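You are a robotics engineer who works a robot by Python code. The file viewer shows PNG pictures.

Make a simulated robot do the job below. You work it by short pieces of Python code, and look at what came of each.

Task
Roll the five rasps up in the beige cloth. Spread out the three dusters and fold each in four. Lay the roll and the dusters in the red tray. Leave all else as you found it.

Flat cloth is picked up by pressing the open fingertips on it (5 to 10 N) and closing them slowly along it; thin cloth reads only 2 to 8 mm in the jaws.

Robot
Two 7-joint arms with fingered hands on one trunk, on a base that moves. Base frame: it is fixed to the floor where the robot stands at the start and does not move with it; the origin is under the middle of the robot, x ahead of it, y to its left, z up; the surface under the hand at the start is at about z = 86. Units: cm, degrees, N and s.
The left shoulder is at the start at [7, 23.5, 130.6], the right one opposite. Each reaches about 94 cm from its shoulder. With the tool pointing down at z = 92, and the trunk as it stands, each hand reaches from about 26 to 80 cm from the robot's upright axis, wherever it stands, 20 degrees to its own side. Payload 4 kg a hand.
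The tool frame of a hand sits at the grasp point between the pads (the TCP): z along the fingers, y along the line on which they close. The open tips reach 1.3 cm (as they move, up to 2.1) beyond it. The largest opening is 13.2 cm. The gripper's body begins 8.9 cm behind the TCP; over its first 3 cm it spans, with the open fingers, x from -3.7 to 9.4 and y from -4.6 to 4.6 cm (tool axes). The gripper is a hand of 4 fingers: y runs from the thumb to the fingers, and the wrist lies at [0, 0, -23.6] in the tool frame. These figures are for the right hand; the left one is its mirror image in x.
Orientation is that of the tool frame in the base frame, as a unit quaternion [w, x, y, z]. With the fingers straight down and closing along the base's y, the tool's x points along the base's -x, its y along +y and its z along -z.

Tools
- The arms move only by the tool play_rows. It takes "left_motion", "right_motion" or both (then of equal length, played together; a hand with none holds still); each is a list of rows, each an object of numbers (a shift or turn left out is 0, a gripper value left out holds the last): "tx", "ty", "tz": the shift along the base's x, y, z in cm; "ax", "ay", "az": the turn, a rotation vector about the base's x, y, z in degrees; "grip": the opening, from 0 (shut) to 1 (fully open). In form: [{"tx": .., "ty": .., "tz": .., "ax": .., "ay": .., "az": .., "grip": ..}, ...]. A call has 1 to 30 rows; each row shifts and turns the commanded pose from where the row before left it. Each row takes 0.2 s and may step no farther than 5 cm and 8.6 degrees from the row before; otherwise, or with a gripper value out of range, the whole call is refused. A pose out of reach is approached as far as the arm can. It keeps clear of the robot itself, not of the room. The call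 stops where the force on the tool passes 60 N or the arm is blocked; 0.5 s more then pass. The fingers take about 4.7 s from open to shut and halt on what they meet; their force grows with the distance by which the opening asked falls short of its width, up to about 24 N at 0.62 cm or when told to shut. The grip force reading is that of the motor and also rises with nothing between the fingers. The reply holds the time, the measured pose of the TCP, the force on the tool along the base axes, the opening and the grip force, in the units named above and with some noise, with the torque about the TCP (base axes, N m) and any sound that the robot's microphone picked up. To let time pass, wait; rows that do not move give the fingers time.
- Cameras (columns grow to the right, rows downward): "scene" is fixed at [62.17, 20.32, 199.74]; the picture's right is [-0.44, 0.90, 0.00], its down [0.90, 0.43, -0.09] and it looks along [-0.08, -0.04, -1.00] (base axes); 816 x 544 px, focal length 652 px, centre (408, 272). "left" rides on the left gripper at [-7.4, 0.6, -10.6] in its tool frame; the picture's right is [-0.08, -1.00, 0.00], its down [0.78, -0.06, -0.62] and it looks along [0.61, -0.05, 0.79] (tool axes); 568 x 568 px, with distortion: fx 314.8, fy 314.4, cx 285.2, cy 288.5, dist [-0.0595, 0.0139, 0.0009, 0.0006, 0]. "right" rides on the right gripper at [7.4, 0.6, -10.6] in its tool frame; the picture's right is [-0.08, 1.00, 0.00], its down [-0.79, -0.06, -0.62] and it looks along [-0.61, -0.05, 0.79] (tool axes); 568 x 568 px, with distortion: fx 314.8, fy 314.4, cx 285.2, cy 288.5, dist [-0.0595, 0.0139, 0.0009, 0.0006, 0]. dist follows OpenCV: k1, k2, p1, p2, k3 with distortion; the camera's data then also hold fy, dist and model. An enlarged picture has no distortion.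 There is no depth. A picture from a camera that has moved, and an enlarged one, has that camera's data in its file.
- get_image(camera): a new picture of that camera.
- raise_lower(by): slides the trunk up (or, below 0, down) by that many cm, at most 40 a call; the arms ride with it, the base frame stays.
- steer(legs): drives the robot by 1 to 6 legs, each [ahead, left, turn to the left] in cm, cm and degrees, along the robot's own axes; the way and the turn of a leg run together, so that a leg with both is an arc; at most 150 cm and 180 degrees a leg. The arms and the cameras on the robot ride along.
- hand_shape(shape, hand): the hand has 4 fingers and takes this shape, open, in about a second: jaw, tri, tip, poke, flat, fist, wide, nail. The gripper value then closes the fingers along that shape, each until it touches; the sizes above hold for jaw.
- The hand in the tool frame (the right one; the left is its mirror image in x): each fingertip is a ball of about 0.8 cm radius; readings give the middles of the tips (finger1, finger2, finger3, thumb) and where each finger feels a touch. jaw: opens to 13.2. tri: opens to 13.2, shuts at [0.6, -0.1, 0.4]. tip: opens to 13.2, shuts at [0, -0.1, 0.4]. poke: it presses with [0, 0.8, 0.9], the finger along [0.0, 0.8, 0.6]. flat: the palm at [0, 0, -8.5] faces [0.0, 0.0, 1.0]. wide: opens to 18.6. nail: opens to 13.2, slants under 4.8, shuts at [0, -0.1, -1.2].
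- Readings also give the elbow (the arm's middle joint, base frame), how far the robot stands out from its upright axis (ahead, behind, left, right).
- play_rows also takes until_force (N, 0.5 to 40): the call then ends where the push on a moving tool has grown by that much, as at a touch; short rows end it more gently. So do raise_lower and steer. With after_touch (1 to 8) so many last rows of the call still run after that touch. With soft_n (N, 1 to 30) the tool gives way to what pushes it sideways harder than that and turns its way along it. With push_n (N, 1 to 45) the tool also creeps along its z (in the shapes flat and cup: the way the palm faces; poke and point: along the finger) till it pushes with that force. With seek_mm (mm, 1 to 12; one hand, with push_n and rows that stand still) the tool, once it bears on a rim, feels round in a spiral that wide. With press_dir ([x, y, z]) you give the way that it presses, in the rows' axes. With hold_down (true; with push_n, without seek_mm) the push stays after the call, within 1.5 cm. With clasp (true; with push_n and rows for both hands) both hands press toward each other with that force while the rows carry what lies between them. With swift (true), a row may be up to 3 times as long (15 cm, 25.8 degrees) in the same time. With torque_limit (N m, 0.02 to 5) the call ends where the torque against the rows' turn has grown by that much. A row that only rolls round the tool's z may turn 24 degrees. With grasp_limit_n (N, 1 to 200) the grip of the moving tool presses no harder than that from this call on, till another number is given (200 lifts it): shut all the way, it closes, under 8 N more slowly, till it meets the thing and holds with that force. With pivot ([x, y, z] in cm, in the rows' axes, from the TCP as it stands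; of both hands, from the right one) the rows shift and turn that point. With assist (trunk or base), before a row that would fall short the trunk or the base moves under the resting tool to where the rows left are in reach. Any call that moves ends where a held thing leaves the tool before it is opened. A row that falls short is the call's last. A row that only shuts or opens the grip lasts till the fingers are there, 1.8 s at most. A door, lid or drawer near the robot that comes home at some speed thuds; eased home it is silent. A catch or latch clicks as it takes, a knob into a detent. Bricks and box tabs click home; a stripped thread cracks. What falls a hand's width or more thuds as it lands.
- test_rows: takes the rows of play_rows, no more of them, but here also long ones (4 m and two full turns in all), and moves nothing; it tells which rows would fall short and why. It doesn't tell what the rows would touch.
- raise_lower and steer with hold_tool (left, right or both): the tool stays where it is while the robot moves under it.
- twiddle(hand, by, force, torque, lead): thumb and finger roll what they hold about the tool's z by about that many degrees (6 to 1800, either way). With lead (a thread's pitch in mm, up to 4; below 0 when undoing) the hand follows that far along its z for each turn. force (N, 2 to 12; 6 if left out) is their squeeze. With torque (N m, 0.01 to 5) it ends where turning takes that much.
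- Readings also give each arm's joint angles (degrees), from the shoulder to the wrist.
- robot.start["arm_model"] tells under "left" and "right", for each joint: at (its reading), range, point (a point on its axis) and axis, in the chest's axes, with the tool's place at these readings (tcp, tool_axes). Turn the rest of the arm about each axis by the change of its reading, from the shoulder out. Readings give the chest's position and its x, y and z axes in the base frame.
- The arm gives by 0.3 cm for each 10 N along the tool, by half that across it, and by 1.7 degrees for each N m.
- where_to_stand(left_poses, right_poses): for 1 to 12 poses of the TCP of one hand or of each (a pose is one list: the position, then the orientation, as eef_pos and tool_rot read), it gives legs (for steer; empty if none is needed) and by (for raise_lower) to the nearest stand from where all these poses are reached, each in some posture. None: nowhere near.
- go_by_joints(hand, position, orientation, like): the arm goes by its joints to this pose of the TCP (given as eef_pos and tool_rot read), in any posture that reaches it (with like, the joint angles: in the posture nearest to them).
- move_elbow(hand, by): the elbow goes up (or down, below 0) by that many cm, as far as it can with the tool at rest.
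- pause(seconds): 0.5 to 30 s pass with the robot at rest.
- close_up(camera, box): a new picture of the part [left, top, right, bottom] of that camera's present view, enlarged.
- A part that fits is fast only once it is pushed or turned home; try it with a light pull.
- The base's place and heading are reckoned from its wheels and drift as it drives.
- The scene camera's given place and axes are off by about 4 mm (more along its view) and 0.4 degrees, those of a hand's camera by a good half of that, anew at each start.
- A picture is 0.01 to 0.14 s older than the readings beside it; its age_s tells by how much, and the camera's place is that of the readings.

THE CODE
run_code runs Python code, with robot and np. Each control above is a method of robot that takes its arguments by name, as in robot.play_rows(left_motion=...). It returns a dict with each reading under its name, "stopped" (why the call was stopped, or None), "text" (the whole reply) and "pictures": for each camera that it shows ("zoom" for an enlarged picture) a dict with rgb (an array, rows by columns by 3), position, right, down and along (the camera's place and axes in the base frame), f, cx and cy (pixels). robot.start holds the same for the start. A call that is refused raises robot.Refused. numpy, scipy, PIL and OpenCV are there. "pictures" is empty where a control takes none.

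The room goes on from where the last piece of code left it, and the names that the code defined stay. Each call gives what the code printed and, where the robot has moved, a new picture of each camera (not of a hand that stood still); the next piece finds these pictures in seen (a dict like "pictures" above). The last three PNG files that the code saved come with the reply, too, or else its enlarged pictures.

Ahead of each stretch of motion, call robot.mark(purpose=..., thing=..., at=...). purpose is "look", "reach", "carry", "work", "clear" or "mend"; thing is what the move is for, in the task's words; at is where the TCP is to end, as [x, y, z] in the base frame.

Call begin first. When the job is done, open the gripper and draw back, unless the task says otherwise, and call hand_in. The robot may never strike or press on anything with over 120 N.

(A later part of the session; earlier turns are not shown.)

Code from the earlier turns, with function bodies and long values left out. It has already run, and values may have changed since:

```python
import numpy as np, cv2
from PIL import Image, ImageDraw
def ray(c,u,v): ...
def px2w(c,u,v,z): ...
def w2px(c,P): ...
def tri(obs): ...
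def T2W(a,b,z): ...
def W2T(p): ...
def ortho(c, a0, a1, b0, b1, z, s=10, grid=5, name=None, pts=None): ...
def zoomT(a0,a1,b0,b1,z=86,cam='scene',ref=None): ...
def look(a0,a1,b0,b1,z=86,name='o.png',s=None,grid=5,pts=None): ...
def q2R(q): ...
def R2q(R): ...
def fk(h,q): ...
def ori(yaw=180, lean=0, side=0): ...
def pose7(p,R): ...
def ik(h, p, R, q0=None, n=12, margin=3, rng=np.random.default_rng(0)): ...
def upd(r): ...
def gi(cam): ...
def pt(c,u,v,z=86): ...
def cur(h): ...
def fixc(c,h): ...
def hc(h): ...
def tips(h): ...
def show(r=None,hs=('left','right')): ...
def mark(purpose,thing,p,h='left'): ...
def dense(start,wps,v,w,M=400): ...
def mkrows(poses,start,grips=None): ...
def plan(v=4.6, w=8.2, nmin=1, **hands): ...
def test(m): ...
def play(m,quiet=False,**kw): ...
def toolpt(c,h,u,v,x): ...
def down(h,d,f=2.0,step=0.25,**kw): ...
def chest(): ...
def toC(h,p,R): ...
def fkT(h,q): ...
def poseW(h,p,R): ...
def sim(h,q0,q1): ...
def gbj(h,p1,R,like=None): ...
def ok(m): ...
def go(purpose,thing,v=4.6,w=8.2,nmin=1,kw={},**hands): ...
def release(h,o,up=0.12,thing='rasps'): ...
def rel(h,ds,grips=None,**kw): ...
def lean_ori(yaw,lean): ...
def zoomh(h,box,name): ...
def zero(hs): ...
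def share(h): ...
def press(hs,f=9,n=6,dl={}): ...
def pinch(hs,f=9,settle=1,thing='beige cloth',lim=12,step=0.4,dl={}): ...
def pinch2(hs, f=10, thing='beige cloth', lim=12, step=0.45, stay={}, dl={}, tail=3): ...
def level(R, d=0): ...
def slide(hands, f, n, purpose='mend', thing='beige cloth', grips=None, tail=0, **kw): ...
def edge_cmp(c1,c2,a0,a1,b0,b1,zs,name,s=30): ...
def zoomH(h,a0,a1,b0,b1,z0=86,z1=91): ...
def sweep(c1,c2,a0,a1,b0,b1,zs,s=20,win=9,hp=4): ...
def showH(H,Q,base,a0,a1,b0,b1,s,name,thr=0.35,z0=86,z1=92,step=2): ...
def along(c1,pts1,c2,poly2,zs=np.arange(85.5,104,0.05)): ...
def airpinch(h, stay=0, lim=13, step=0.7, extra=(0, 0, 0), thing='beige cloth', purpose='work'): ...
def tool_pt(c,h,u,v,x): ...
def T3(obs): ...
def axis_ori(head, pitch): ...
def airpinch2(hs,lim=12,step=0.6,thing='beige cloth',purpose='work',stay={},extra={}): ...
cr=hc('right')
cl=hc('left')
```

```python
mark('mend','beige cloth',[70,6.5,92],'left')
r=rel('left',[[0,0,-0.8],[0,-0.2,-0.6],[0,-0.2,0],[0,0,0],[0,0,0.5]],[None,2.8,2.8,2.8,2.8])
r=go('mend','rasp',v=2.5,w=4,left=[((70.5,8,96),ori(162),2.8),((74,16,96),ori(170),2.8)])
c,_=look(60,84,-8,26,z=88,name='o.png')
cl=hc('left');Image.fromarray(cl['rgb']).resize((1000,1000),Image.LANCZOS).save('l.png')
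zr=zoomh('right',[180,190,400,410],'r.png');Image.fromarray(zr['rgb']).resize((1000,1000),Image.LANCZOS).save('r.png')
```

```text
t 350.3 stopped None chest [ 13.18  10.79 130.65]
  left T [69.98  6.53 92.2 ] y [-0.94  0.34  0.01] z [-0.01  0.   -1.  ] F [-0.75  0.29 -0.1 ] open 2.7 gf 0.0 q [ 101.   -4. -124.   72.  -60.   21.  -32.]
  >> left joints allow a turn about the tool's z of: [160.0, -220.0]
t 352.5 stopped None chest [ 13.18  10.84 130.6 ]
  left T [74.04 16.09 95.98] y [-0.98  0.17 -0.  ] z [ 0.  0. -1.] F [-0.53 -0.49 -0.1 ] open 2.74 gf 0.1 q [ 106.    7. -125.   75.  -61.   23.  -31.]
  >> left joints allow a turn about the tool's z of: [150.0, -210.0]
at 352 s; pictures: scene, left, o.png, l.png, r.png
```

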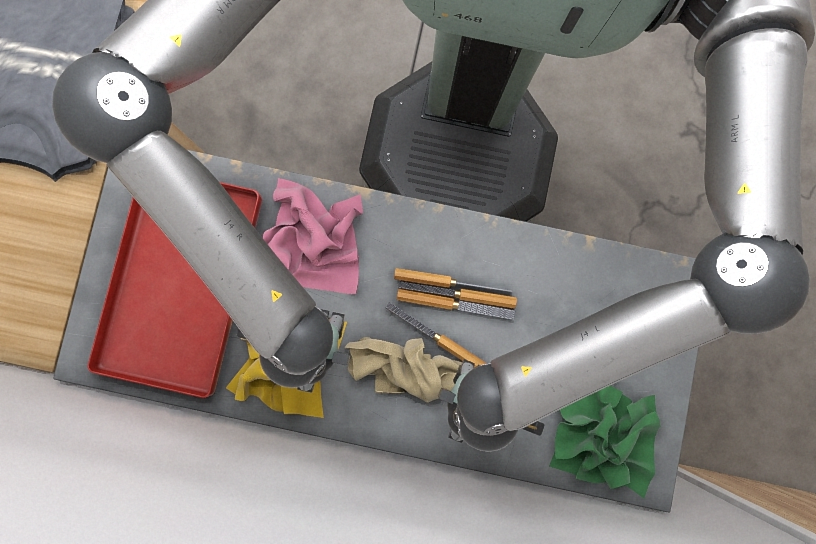

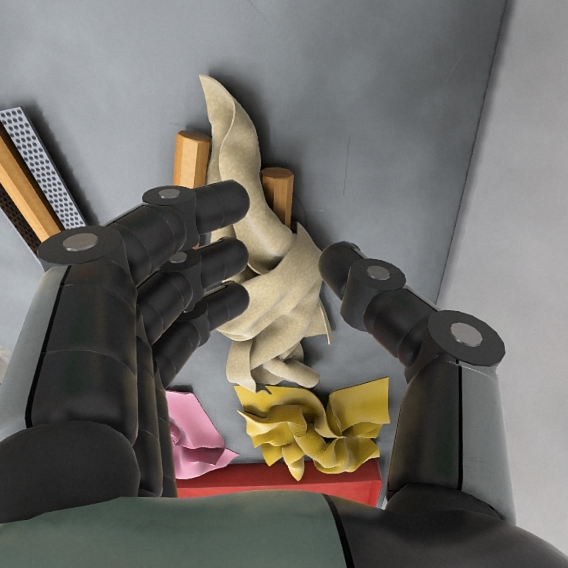

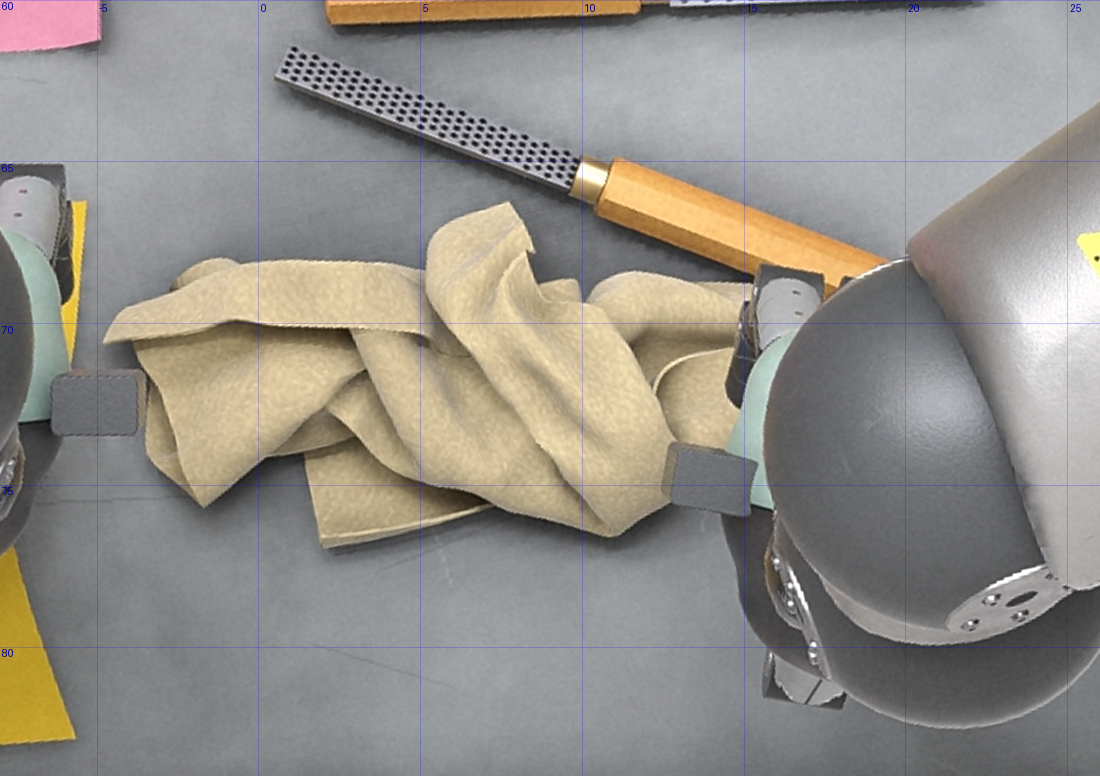

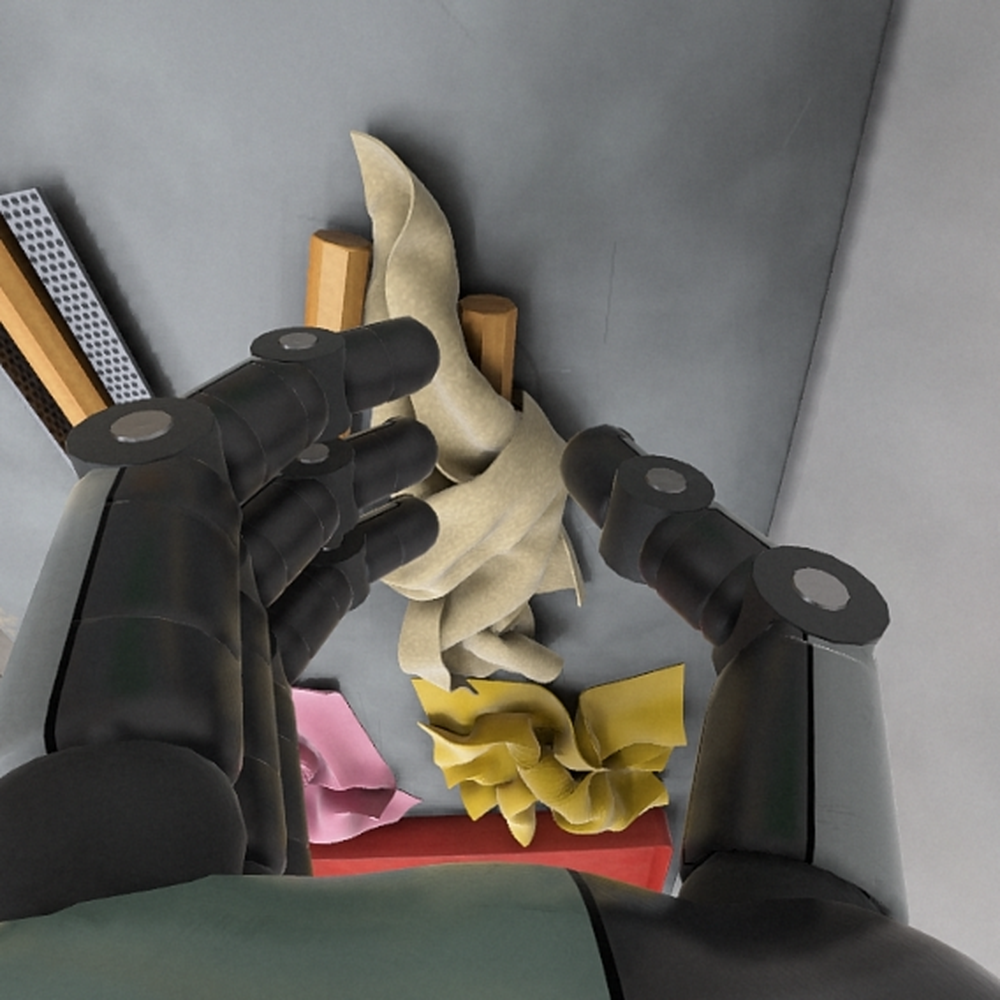

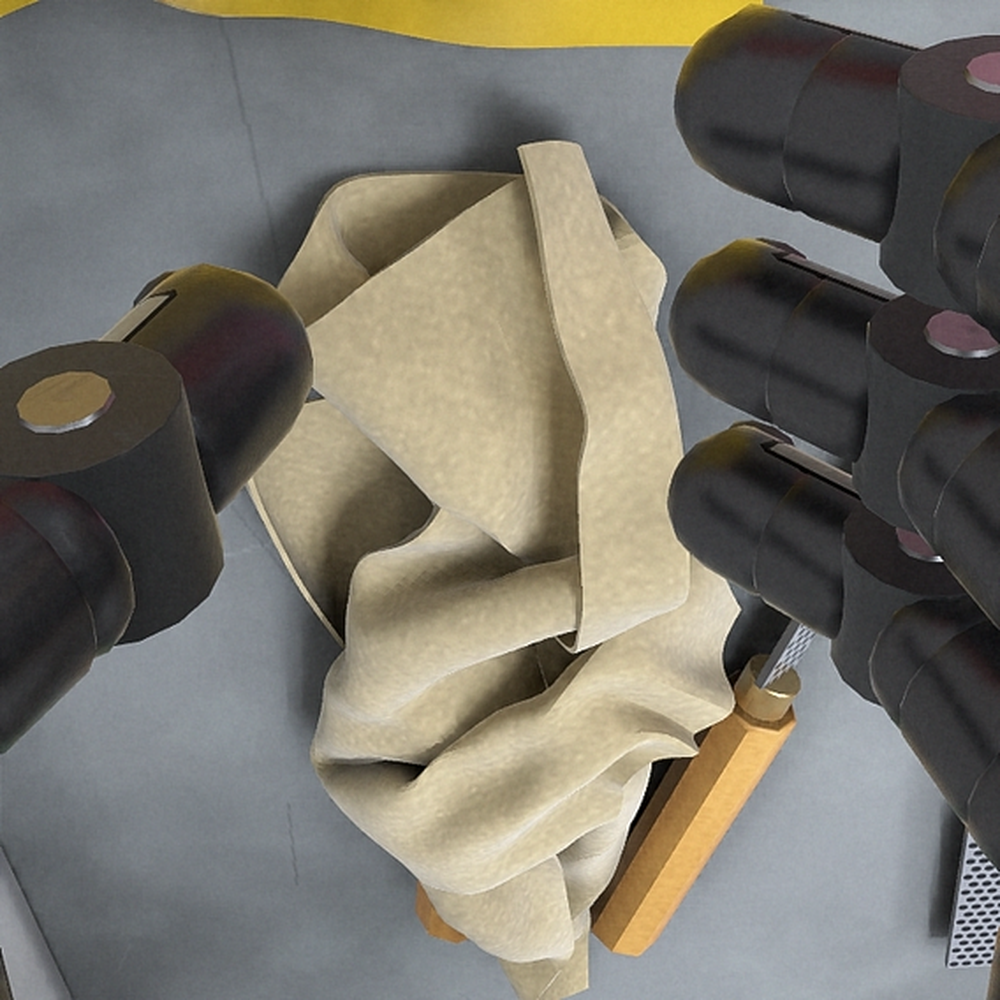

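```python
zl0=zoomh('left',[160,50,380,270],'l.png')
a=ortho(zl0,64,80,8,26,87.2,s=50,grid=1,name='o.png')
print(T3([(zl0,*((np.array([491,303])*0.568-[160,50])*568/220)),(zr,440*0.568,925*0.568)]))
```

```text
(array([73.9 , 17.72, 87.73]), [0.1, 0.1])
at 352 s; pictures: l.png, o.png
```

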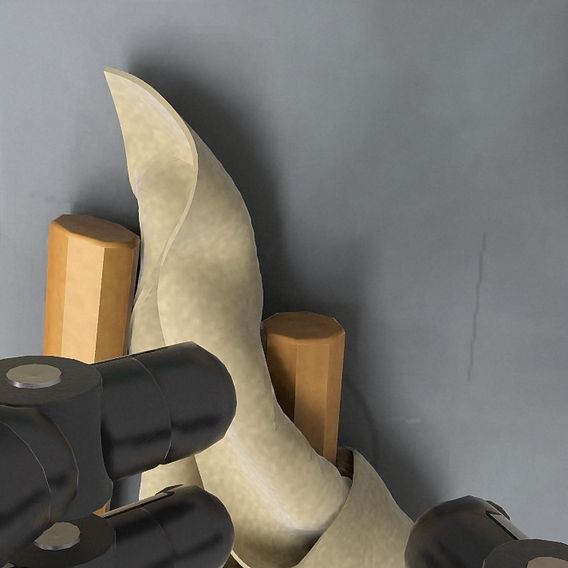

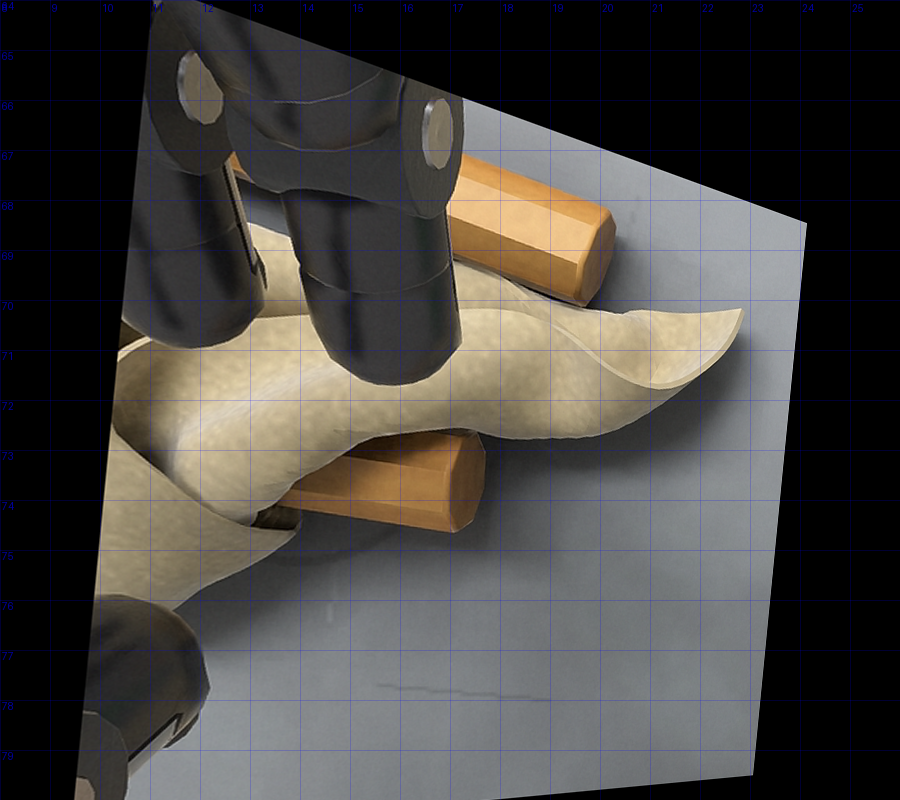

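```python
RL=ori(353,0);RR=ori(172,-3)
r=go('mend','rasp',v=2.5,w=8.2,left=[((75,19,96),ori(262),2.6),((75.9,18.7,92.5),RL,2.6)],right=[((70.2,-3.5,97),ori(176,-1),6.5),((69.8,-0.7,93.0),RR,6.5)])
zero(['left','right'])
print(tips('left'),tips('right'))
cl=hc('left');a=ortho(cl,64,82,8,26,87.2,s=50,grid=1,name='l.png',pts=list(tips('left')))
cr=hc('right');a=ortho(cr,62,80,-8,10,87.5,s=50,grid=1,name='r.png',pts=list(tips('right')))
```

```text
t 358.4 stopped None chest [ 13.21  10.92 130.47]
  left T [75.9  18.67 92.47] y [ 0.99 -0.12 -0.  ] z [-0.  0. -1.] F [-0.17  0.14 -0.1 ] open 2.58 gf 0.1 q [  94.   11. -112.   65.  -72.   12.  139.]
  right T [69.74 -0.76 93.03] y [-0.99  0.14  0.05] z [-0.05 -0.   -1.  ] F [-0.24 -0.15  0.5 ] open 6.38 gf 0.0 q [ 103.   15. -122.   84.  -64.   18.  -13.]
  >> left joints allow a turn about the tool's z of: [330.0, -40.0] | right joints allow a turn about the tool's z of: [190.0, -170.0]
[[77.69 16.15 91.93]
 [77.95 18.43 91.9 ]
 [78.25 20.74 91.94]
 [73.64 19.01 92.13]] [[65.46 -2.51 92.79]
 [65.75 -0.18 92.74]
 [66.09  2.1  92.72]
 [73.97 -1.32 92.35]]
at 358 s; pictures: scene, right, left, l.png, r.png
```

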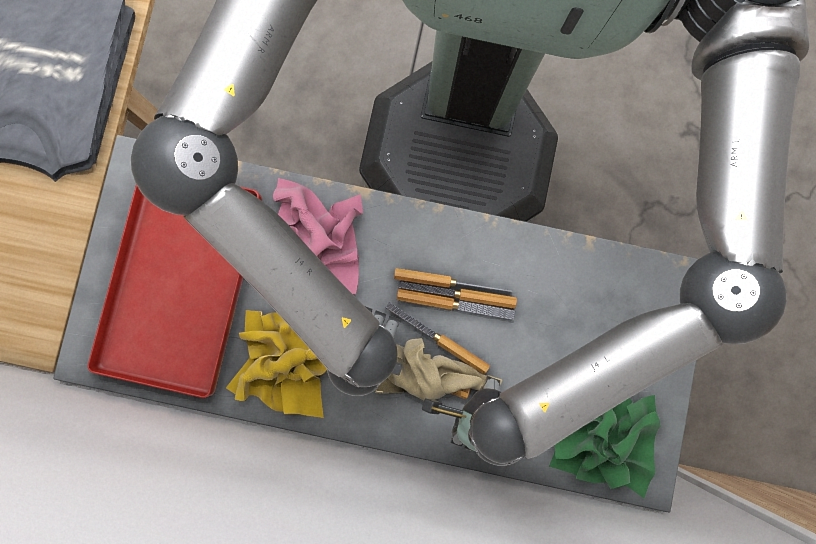

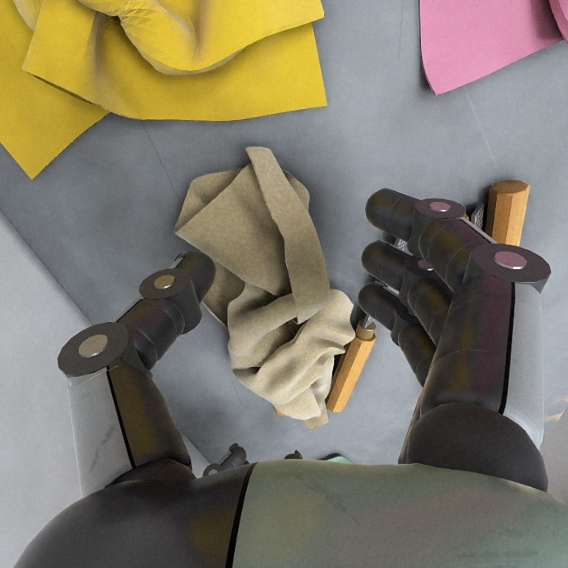

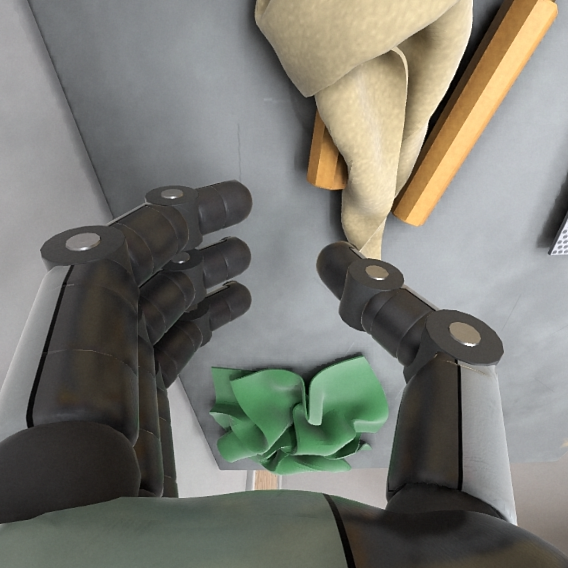

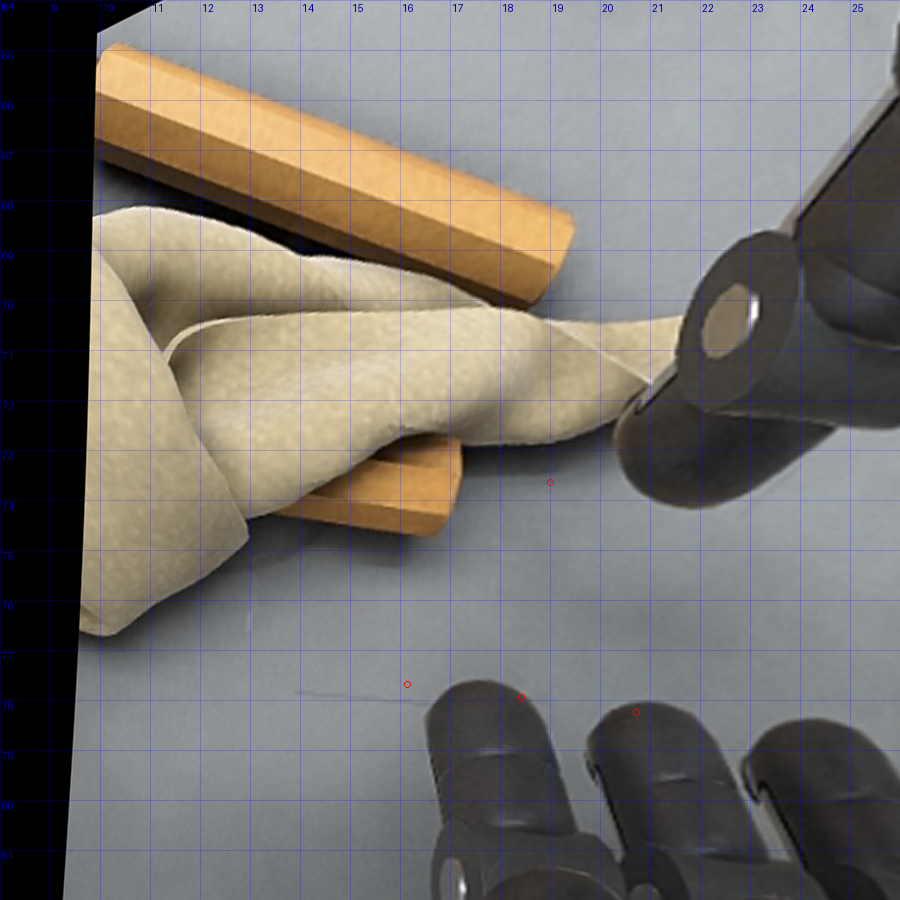

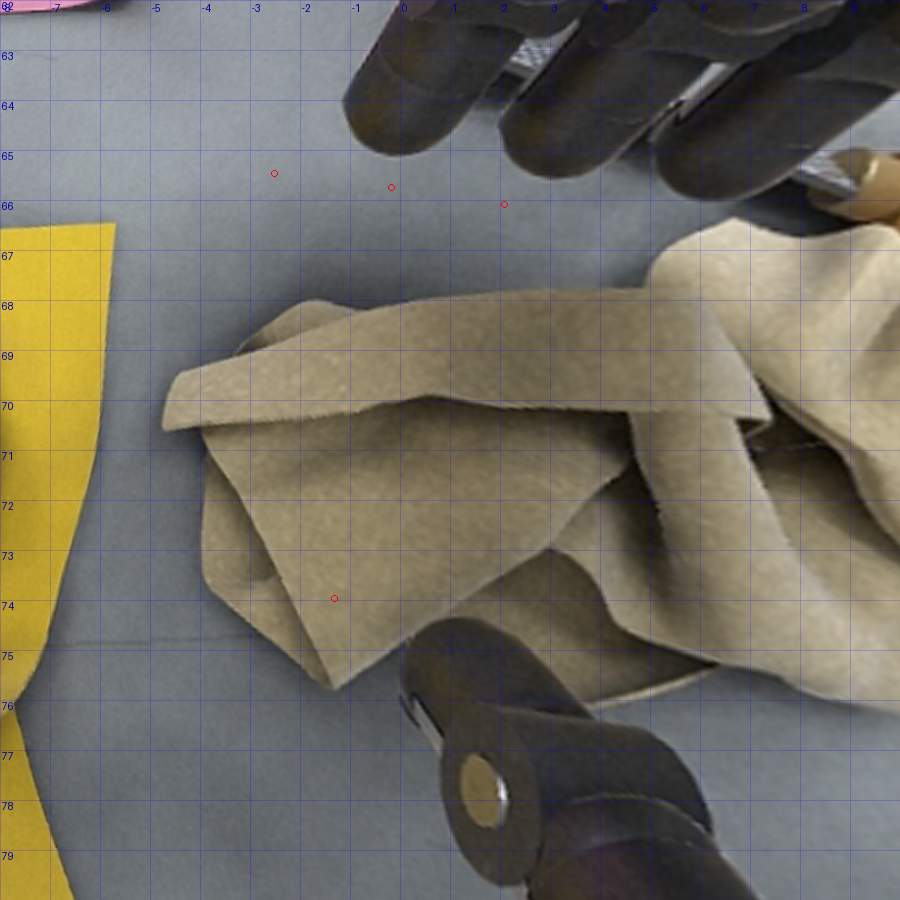

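```python
r=go('mend','beige cloth',v=1.0,w=4,kw=dict(until_force=4),right=[((69.2,-0.8,91.0),RR),((69.2,-0.8,87.9),RR)])
press(['right'],f=14,n=8)
print(tips('right'))
cl=hc('left');a=ortho(cl,64,82,8,26,87.2,s=50,grid=1,name='l.png',pts=list(tips('left')))
```

```text
t 361.1 stopped None chest [ 13.21  10.92 130.47]
  right T [69.28 -0.79 87.92] y [-0.99  0.14  0.05] z [-0.05 -0.   -1.  ] F [-0.58  0.14  1.5 ] open 6.38 gf 0.0 q [  98.   14. -124.   81.  -60.   14.  -14.]
  >> right joints allow a turn about the tool's z of: [200.0, -170.0]
right thumb share,F,x (1.02, 13.7, -0.2) z 87.64 tips z [0.47 0.5  0.5  0.35] [0.09, -0.59, -0.04] None
[[64.97 -2.52 87.31]
 [65.26 -0.19 87.26]
 [65.6   2.08 87.24]
 [73.27 -1.4  87.17]]
at 363 s; pictures: scene, right, l.png
```

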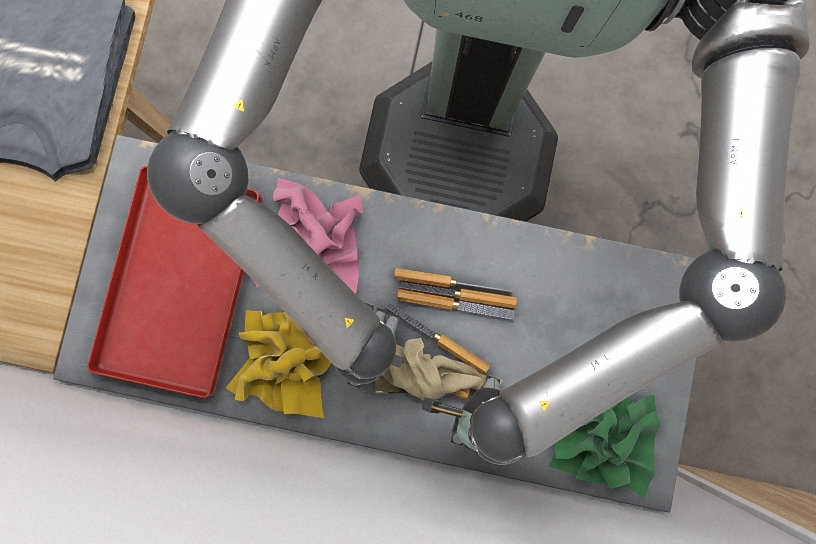

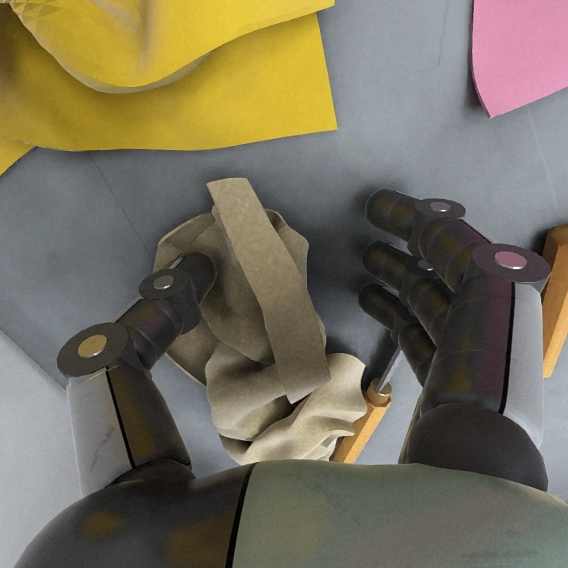

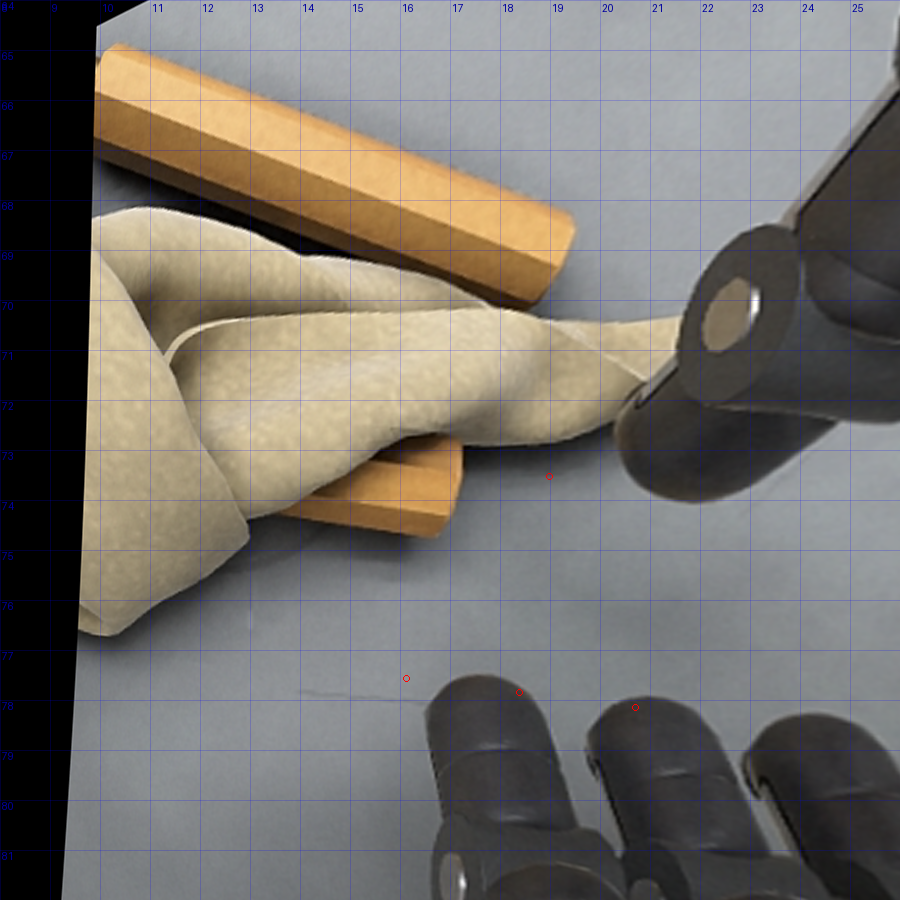

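```python
RL=ori(353,-1.5)
r=go('mend','rasp',v=1.0,w=4,kw=dict(until_force=4),left=[((76.8,18.3,90),RL),((76.7,18.3,87.65),RL),((75.3,18.25,87.5),RL),((74.0,18.0,87.5),RL),((73.7,16.9,87.5),RL),((73.6,15.85,87.5),RL)])
print(tips('left'))
zl=zoomh('left',[130,60,470,400],'l.png');Image.fromarray(zl['rgb']).resize((1000,1000),Image.LANCZOS).save('l.png')
```

```text
t 368.2 stopped None chest [ 12.97  10.93 130.61]
  left T [73.73 15.79 87.48] y [ 0.99 -0.12 -0.03] z [-0.03 -0.   -1.  ] F [-0.39  0.51 -0.1 ] open 2.58 gf 0.1 q [  89.    7. -114.   63.  -69.   11.  141.]
  >> right_still pressing with: 14 | left joints allow a turn about the tool's z of: [330.0, -40.0]
[[75.5  13.26 86.91]
 [75.77 15.54 86.86]
 [76.07 17.85 86.87]
 [71.47 16.14 87.2 ]]
at 368 s; pictures: scene, left, l.png
```

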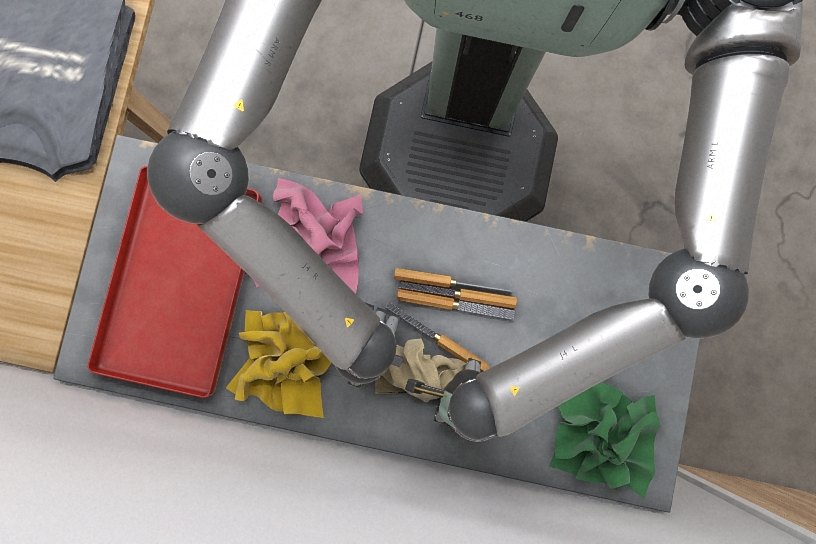

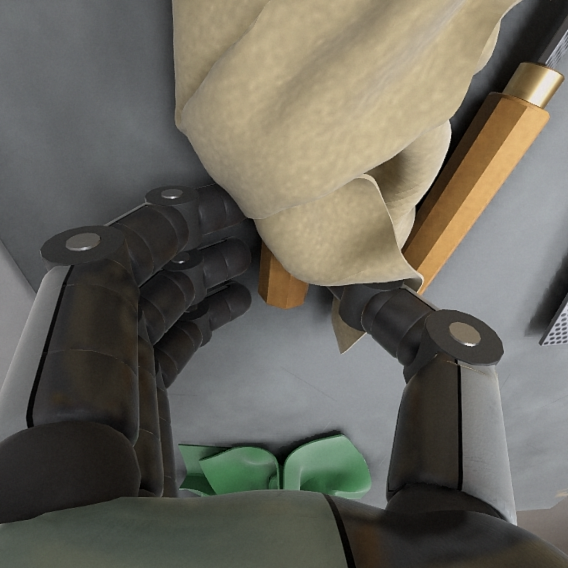

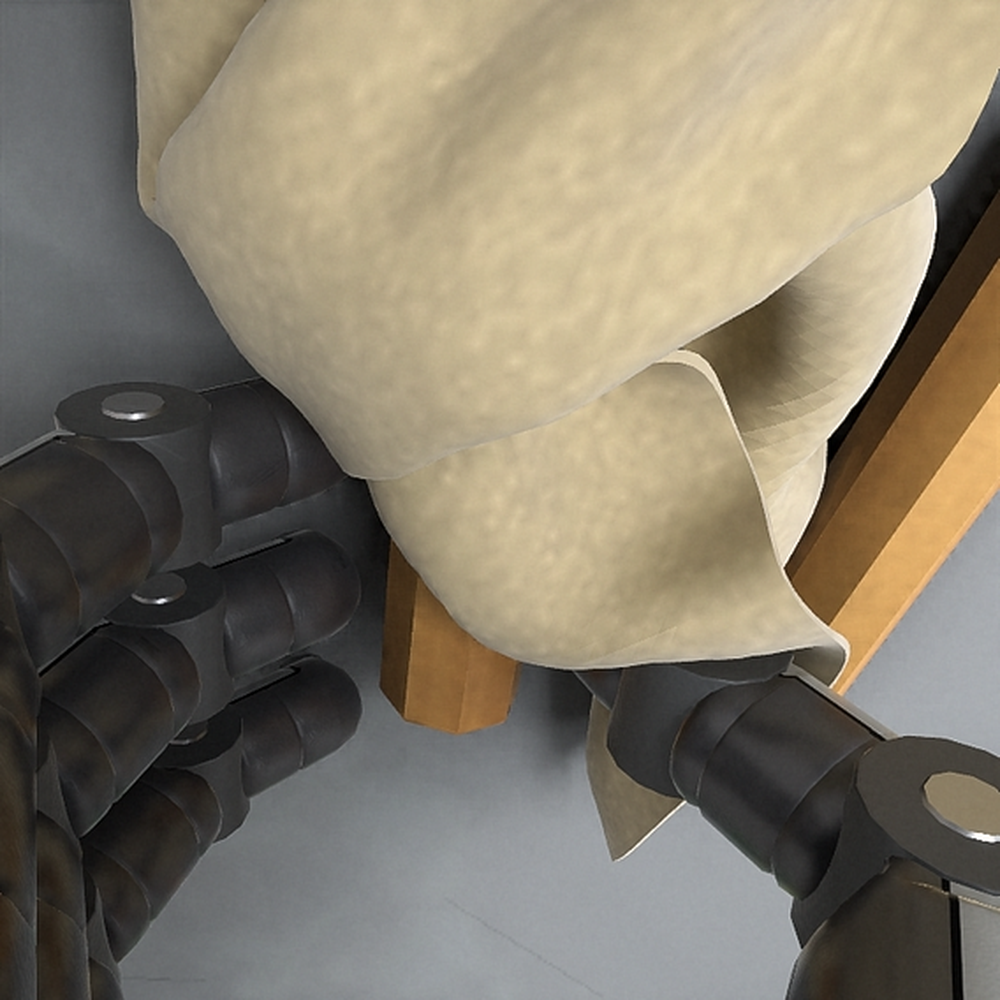

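```python
mark('mend','rasp',cur('left')[0],'left')
r=upd(robot.play_rows(left_motion=[{'grip':0},{'grip':0},{'grip':0},{'grip':0}],grasp_limit_n=18));show();print(r['left_fingertips'])
zl=zoomh('left',[130,60,470,400],'l.png');Image.fromarray(zl['rgb']).resize((1000,1000),Image.LANCZOS).save('l.png')
```

```text
t 370.9 stopped None chest [ 13.01  10.92 130.61]
  left T [73.75 15.79 87.45] y [ 0.99 -0.12 -0.03] z [-0.03 -0.   -1.  ] F [-0.27  0.17 -0.1 ] open 0.0 gf 8.8 q [  89.    7. -114.   63.  -69.   11.  141.]
  right T [69.25 -0.77 87.65] y [-0.99  0.14  0.04] z [-0.04 -0.   -1.  ] F [-2.49 -0.94 12.9 ] open 6.43 gf 0.0 q [  97.   14. -124.   82.  -60.   13.  -13.]
  >> left_mean force: [-0.3, 0.26, -0.15] | left_touch: [[-2.37, 0.79, -0.79], -, -, -] | right_mean force: [-2.69, -1.71, 14.45] | right_still pressing with: 14 | left joints allow a turn about the tool's z of: [330.0, -40.0]
[[-2.32, 0.4, 0.39], [-0.01, 0.95, 0.48], [2.3, -0.42, 0.28], [-0.05, -0.49, 0.13]]
at 371 s; pictures: scene, left, l.png
```

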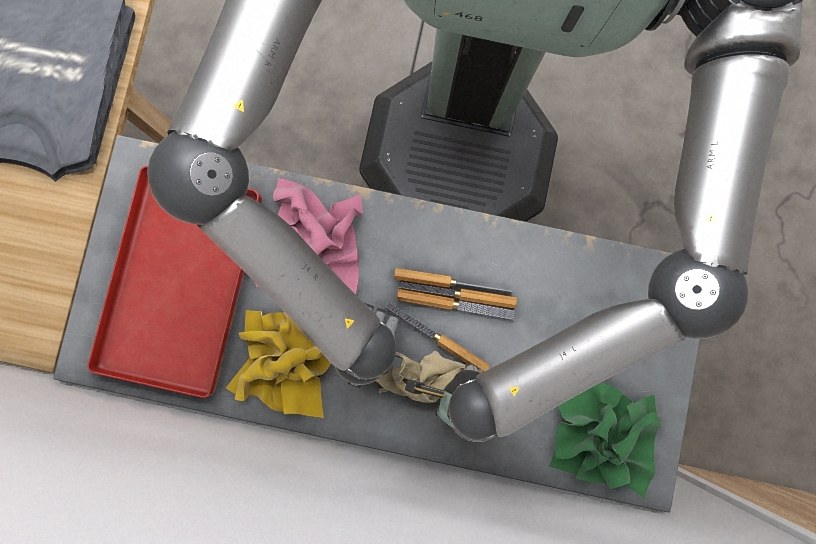

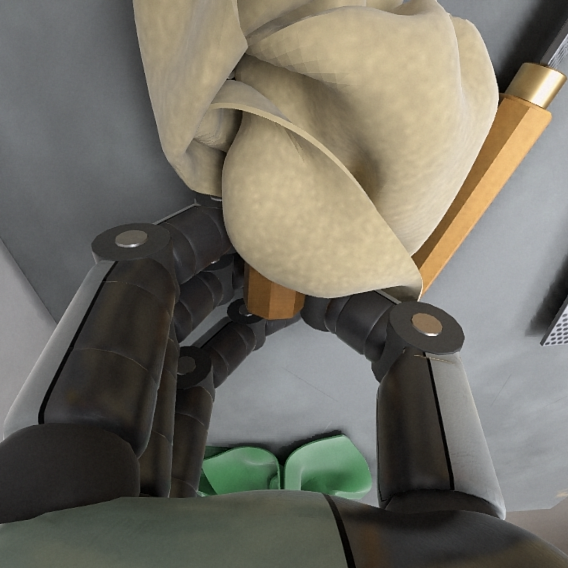

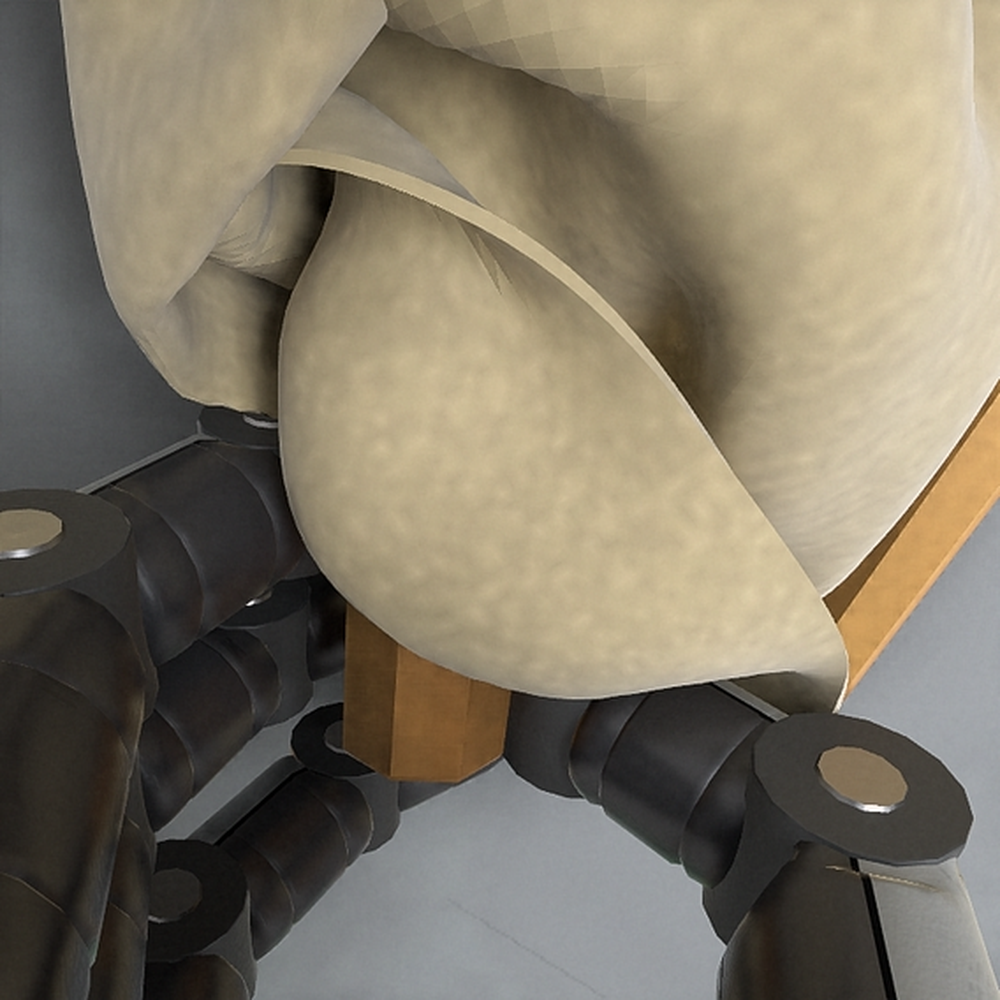

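```python
r=rel('left',[[0,0,0.1],[0,0,0.25],[0,0,0.25],[0,0,0.2],[0,0,0]],[2.5]*5)
print(tips('left'))
zl=zoomh('left',[170,170,410,410],'l.png');Image.fromarray(zl['rgb']).resize((1136,1136),Image.LANCZOS).save('l.png')
cs=zoomT(66,80,6,22,88);Image.fromarray(cs['rgb']).resize((1224,816),Image.LANCZOS).save('o.png')
zr=zoomh('right',[150,330,370,550],'r.png')
```

```text
t 375.4 stopped None chest [ 12.99  10.93 130.61]
  left T [73.75 15.77 88.31] y [ 0.99 -0.12 -0.03] z [-0.03 -0.   -1.  ] F [ 0.14  0.17 -0.2 ] open 2.3 gf 0.1 q [  90.    7. -113.   64.  -69.   11.  141.]
  >> right_still pressing with: 14 | left joints allow a turn about the tool's z of: [330.0, -40.0]
[[75.46 13.28 87.86]
 [75.73 15.48 87.67]
 [75.93 17.78 87.65]
 [71.56 16.1  87.92]]
at 375 s; pictures: scene, left, l.png, o.png, r.png
```

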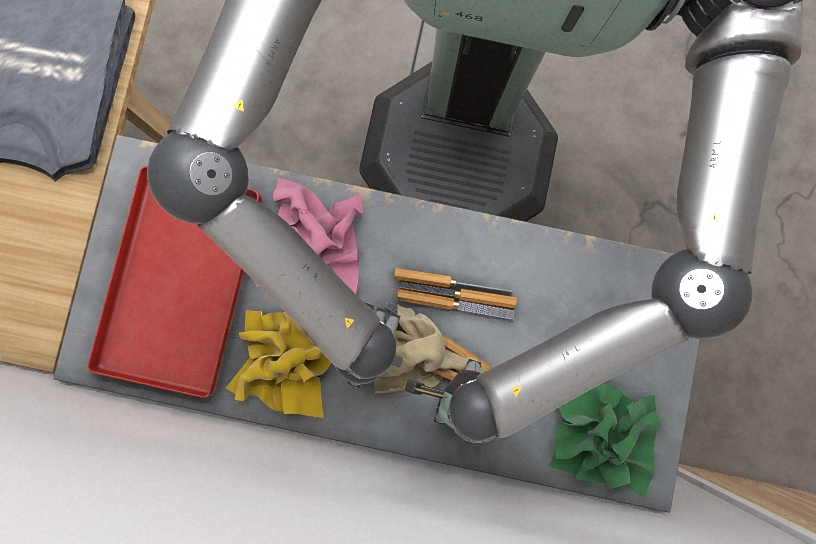

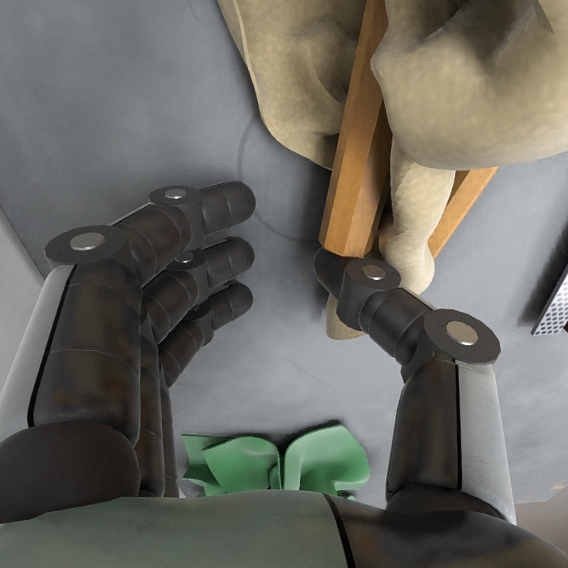

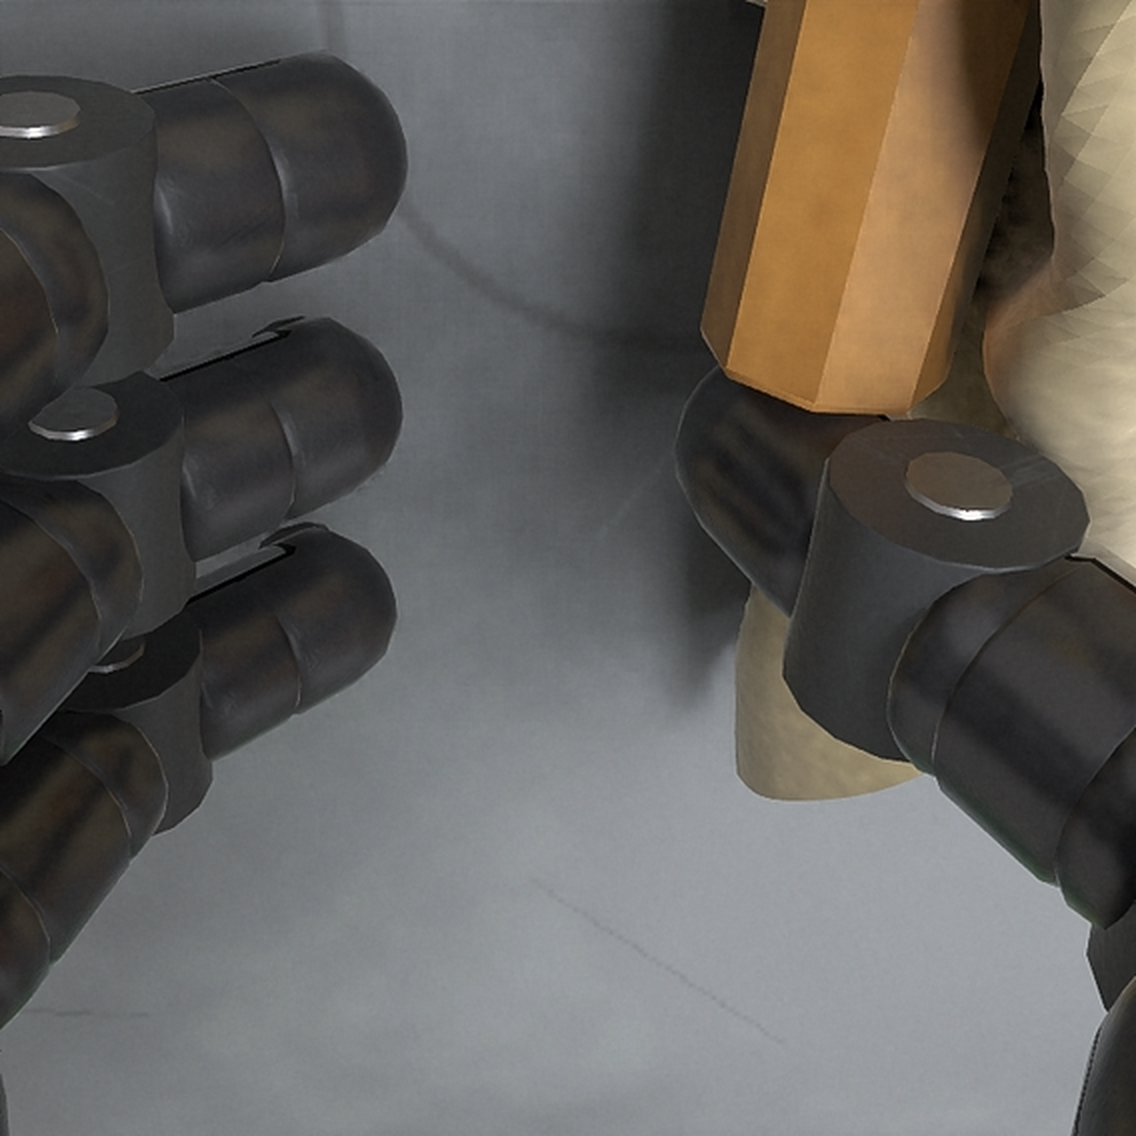

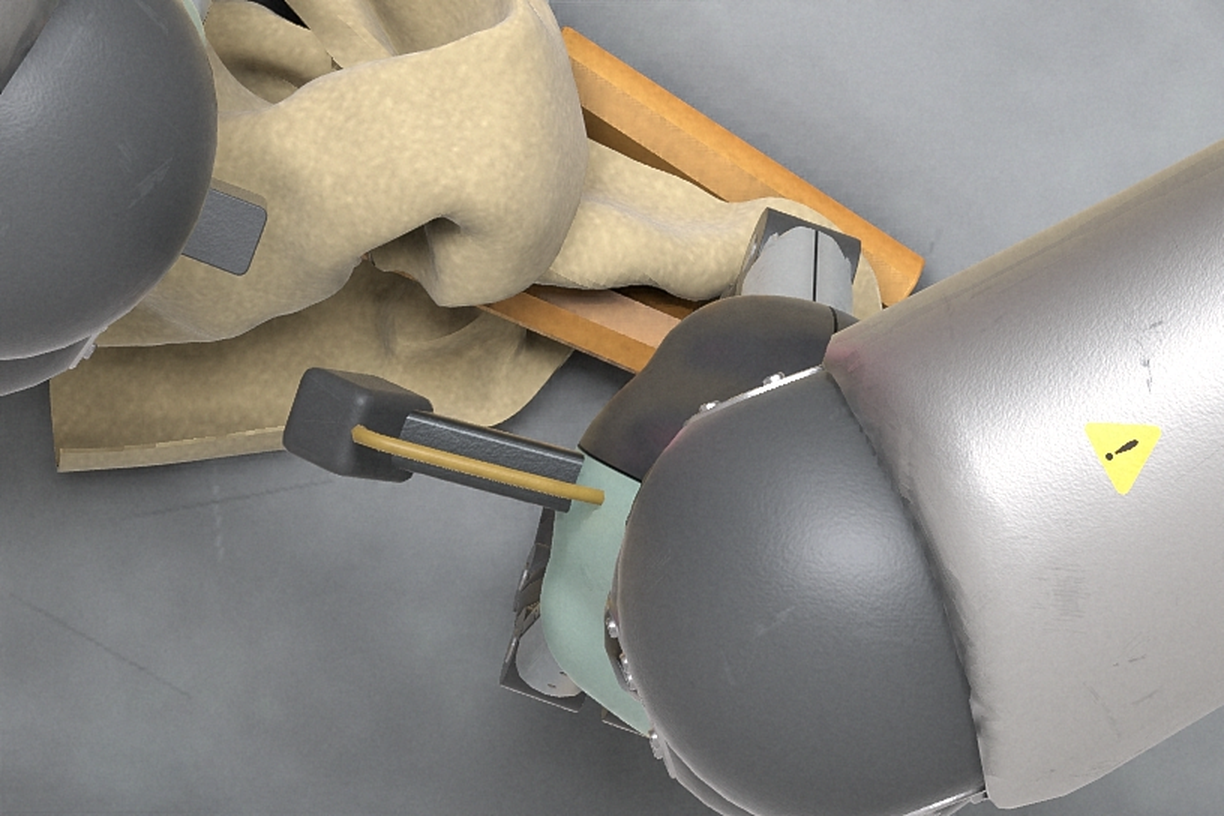

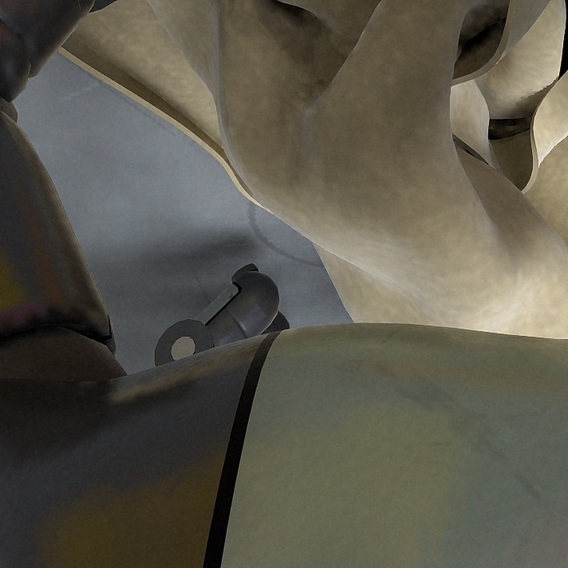

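```python
cl=hc('left');zl=zoomh('left',[220,0,500,280],'l.png');Image.fromarray(zl['rgb']).resize((1136,1136),Image.LANCZOS).save('l.png')
cs=zoomT(64,80,2,20,88);Image.fromarray(cs['rgb']).resize((1224,816),Image.LANCZOS).save('o.png')
print(W2T(cl['position']))
```

```text
[73.67  8.39 98.88]
at 375 s; pictures: l.png, o.png
```

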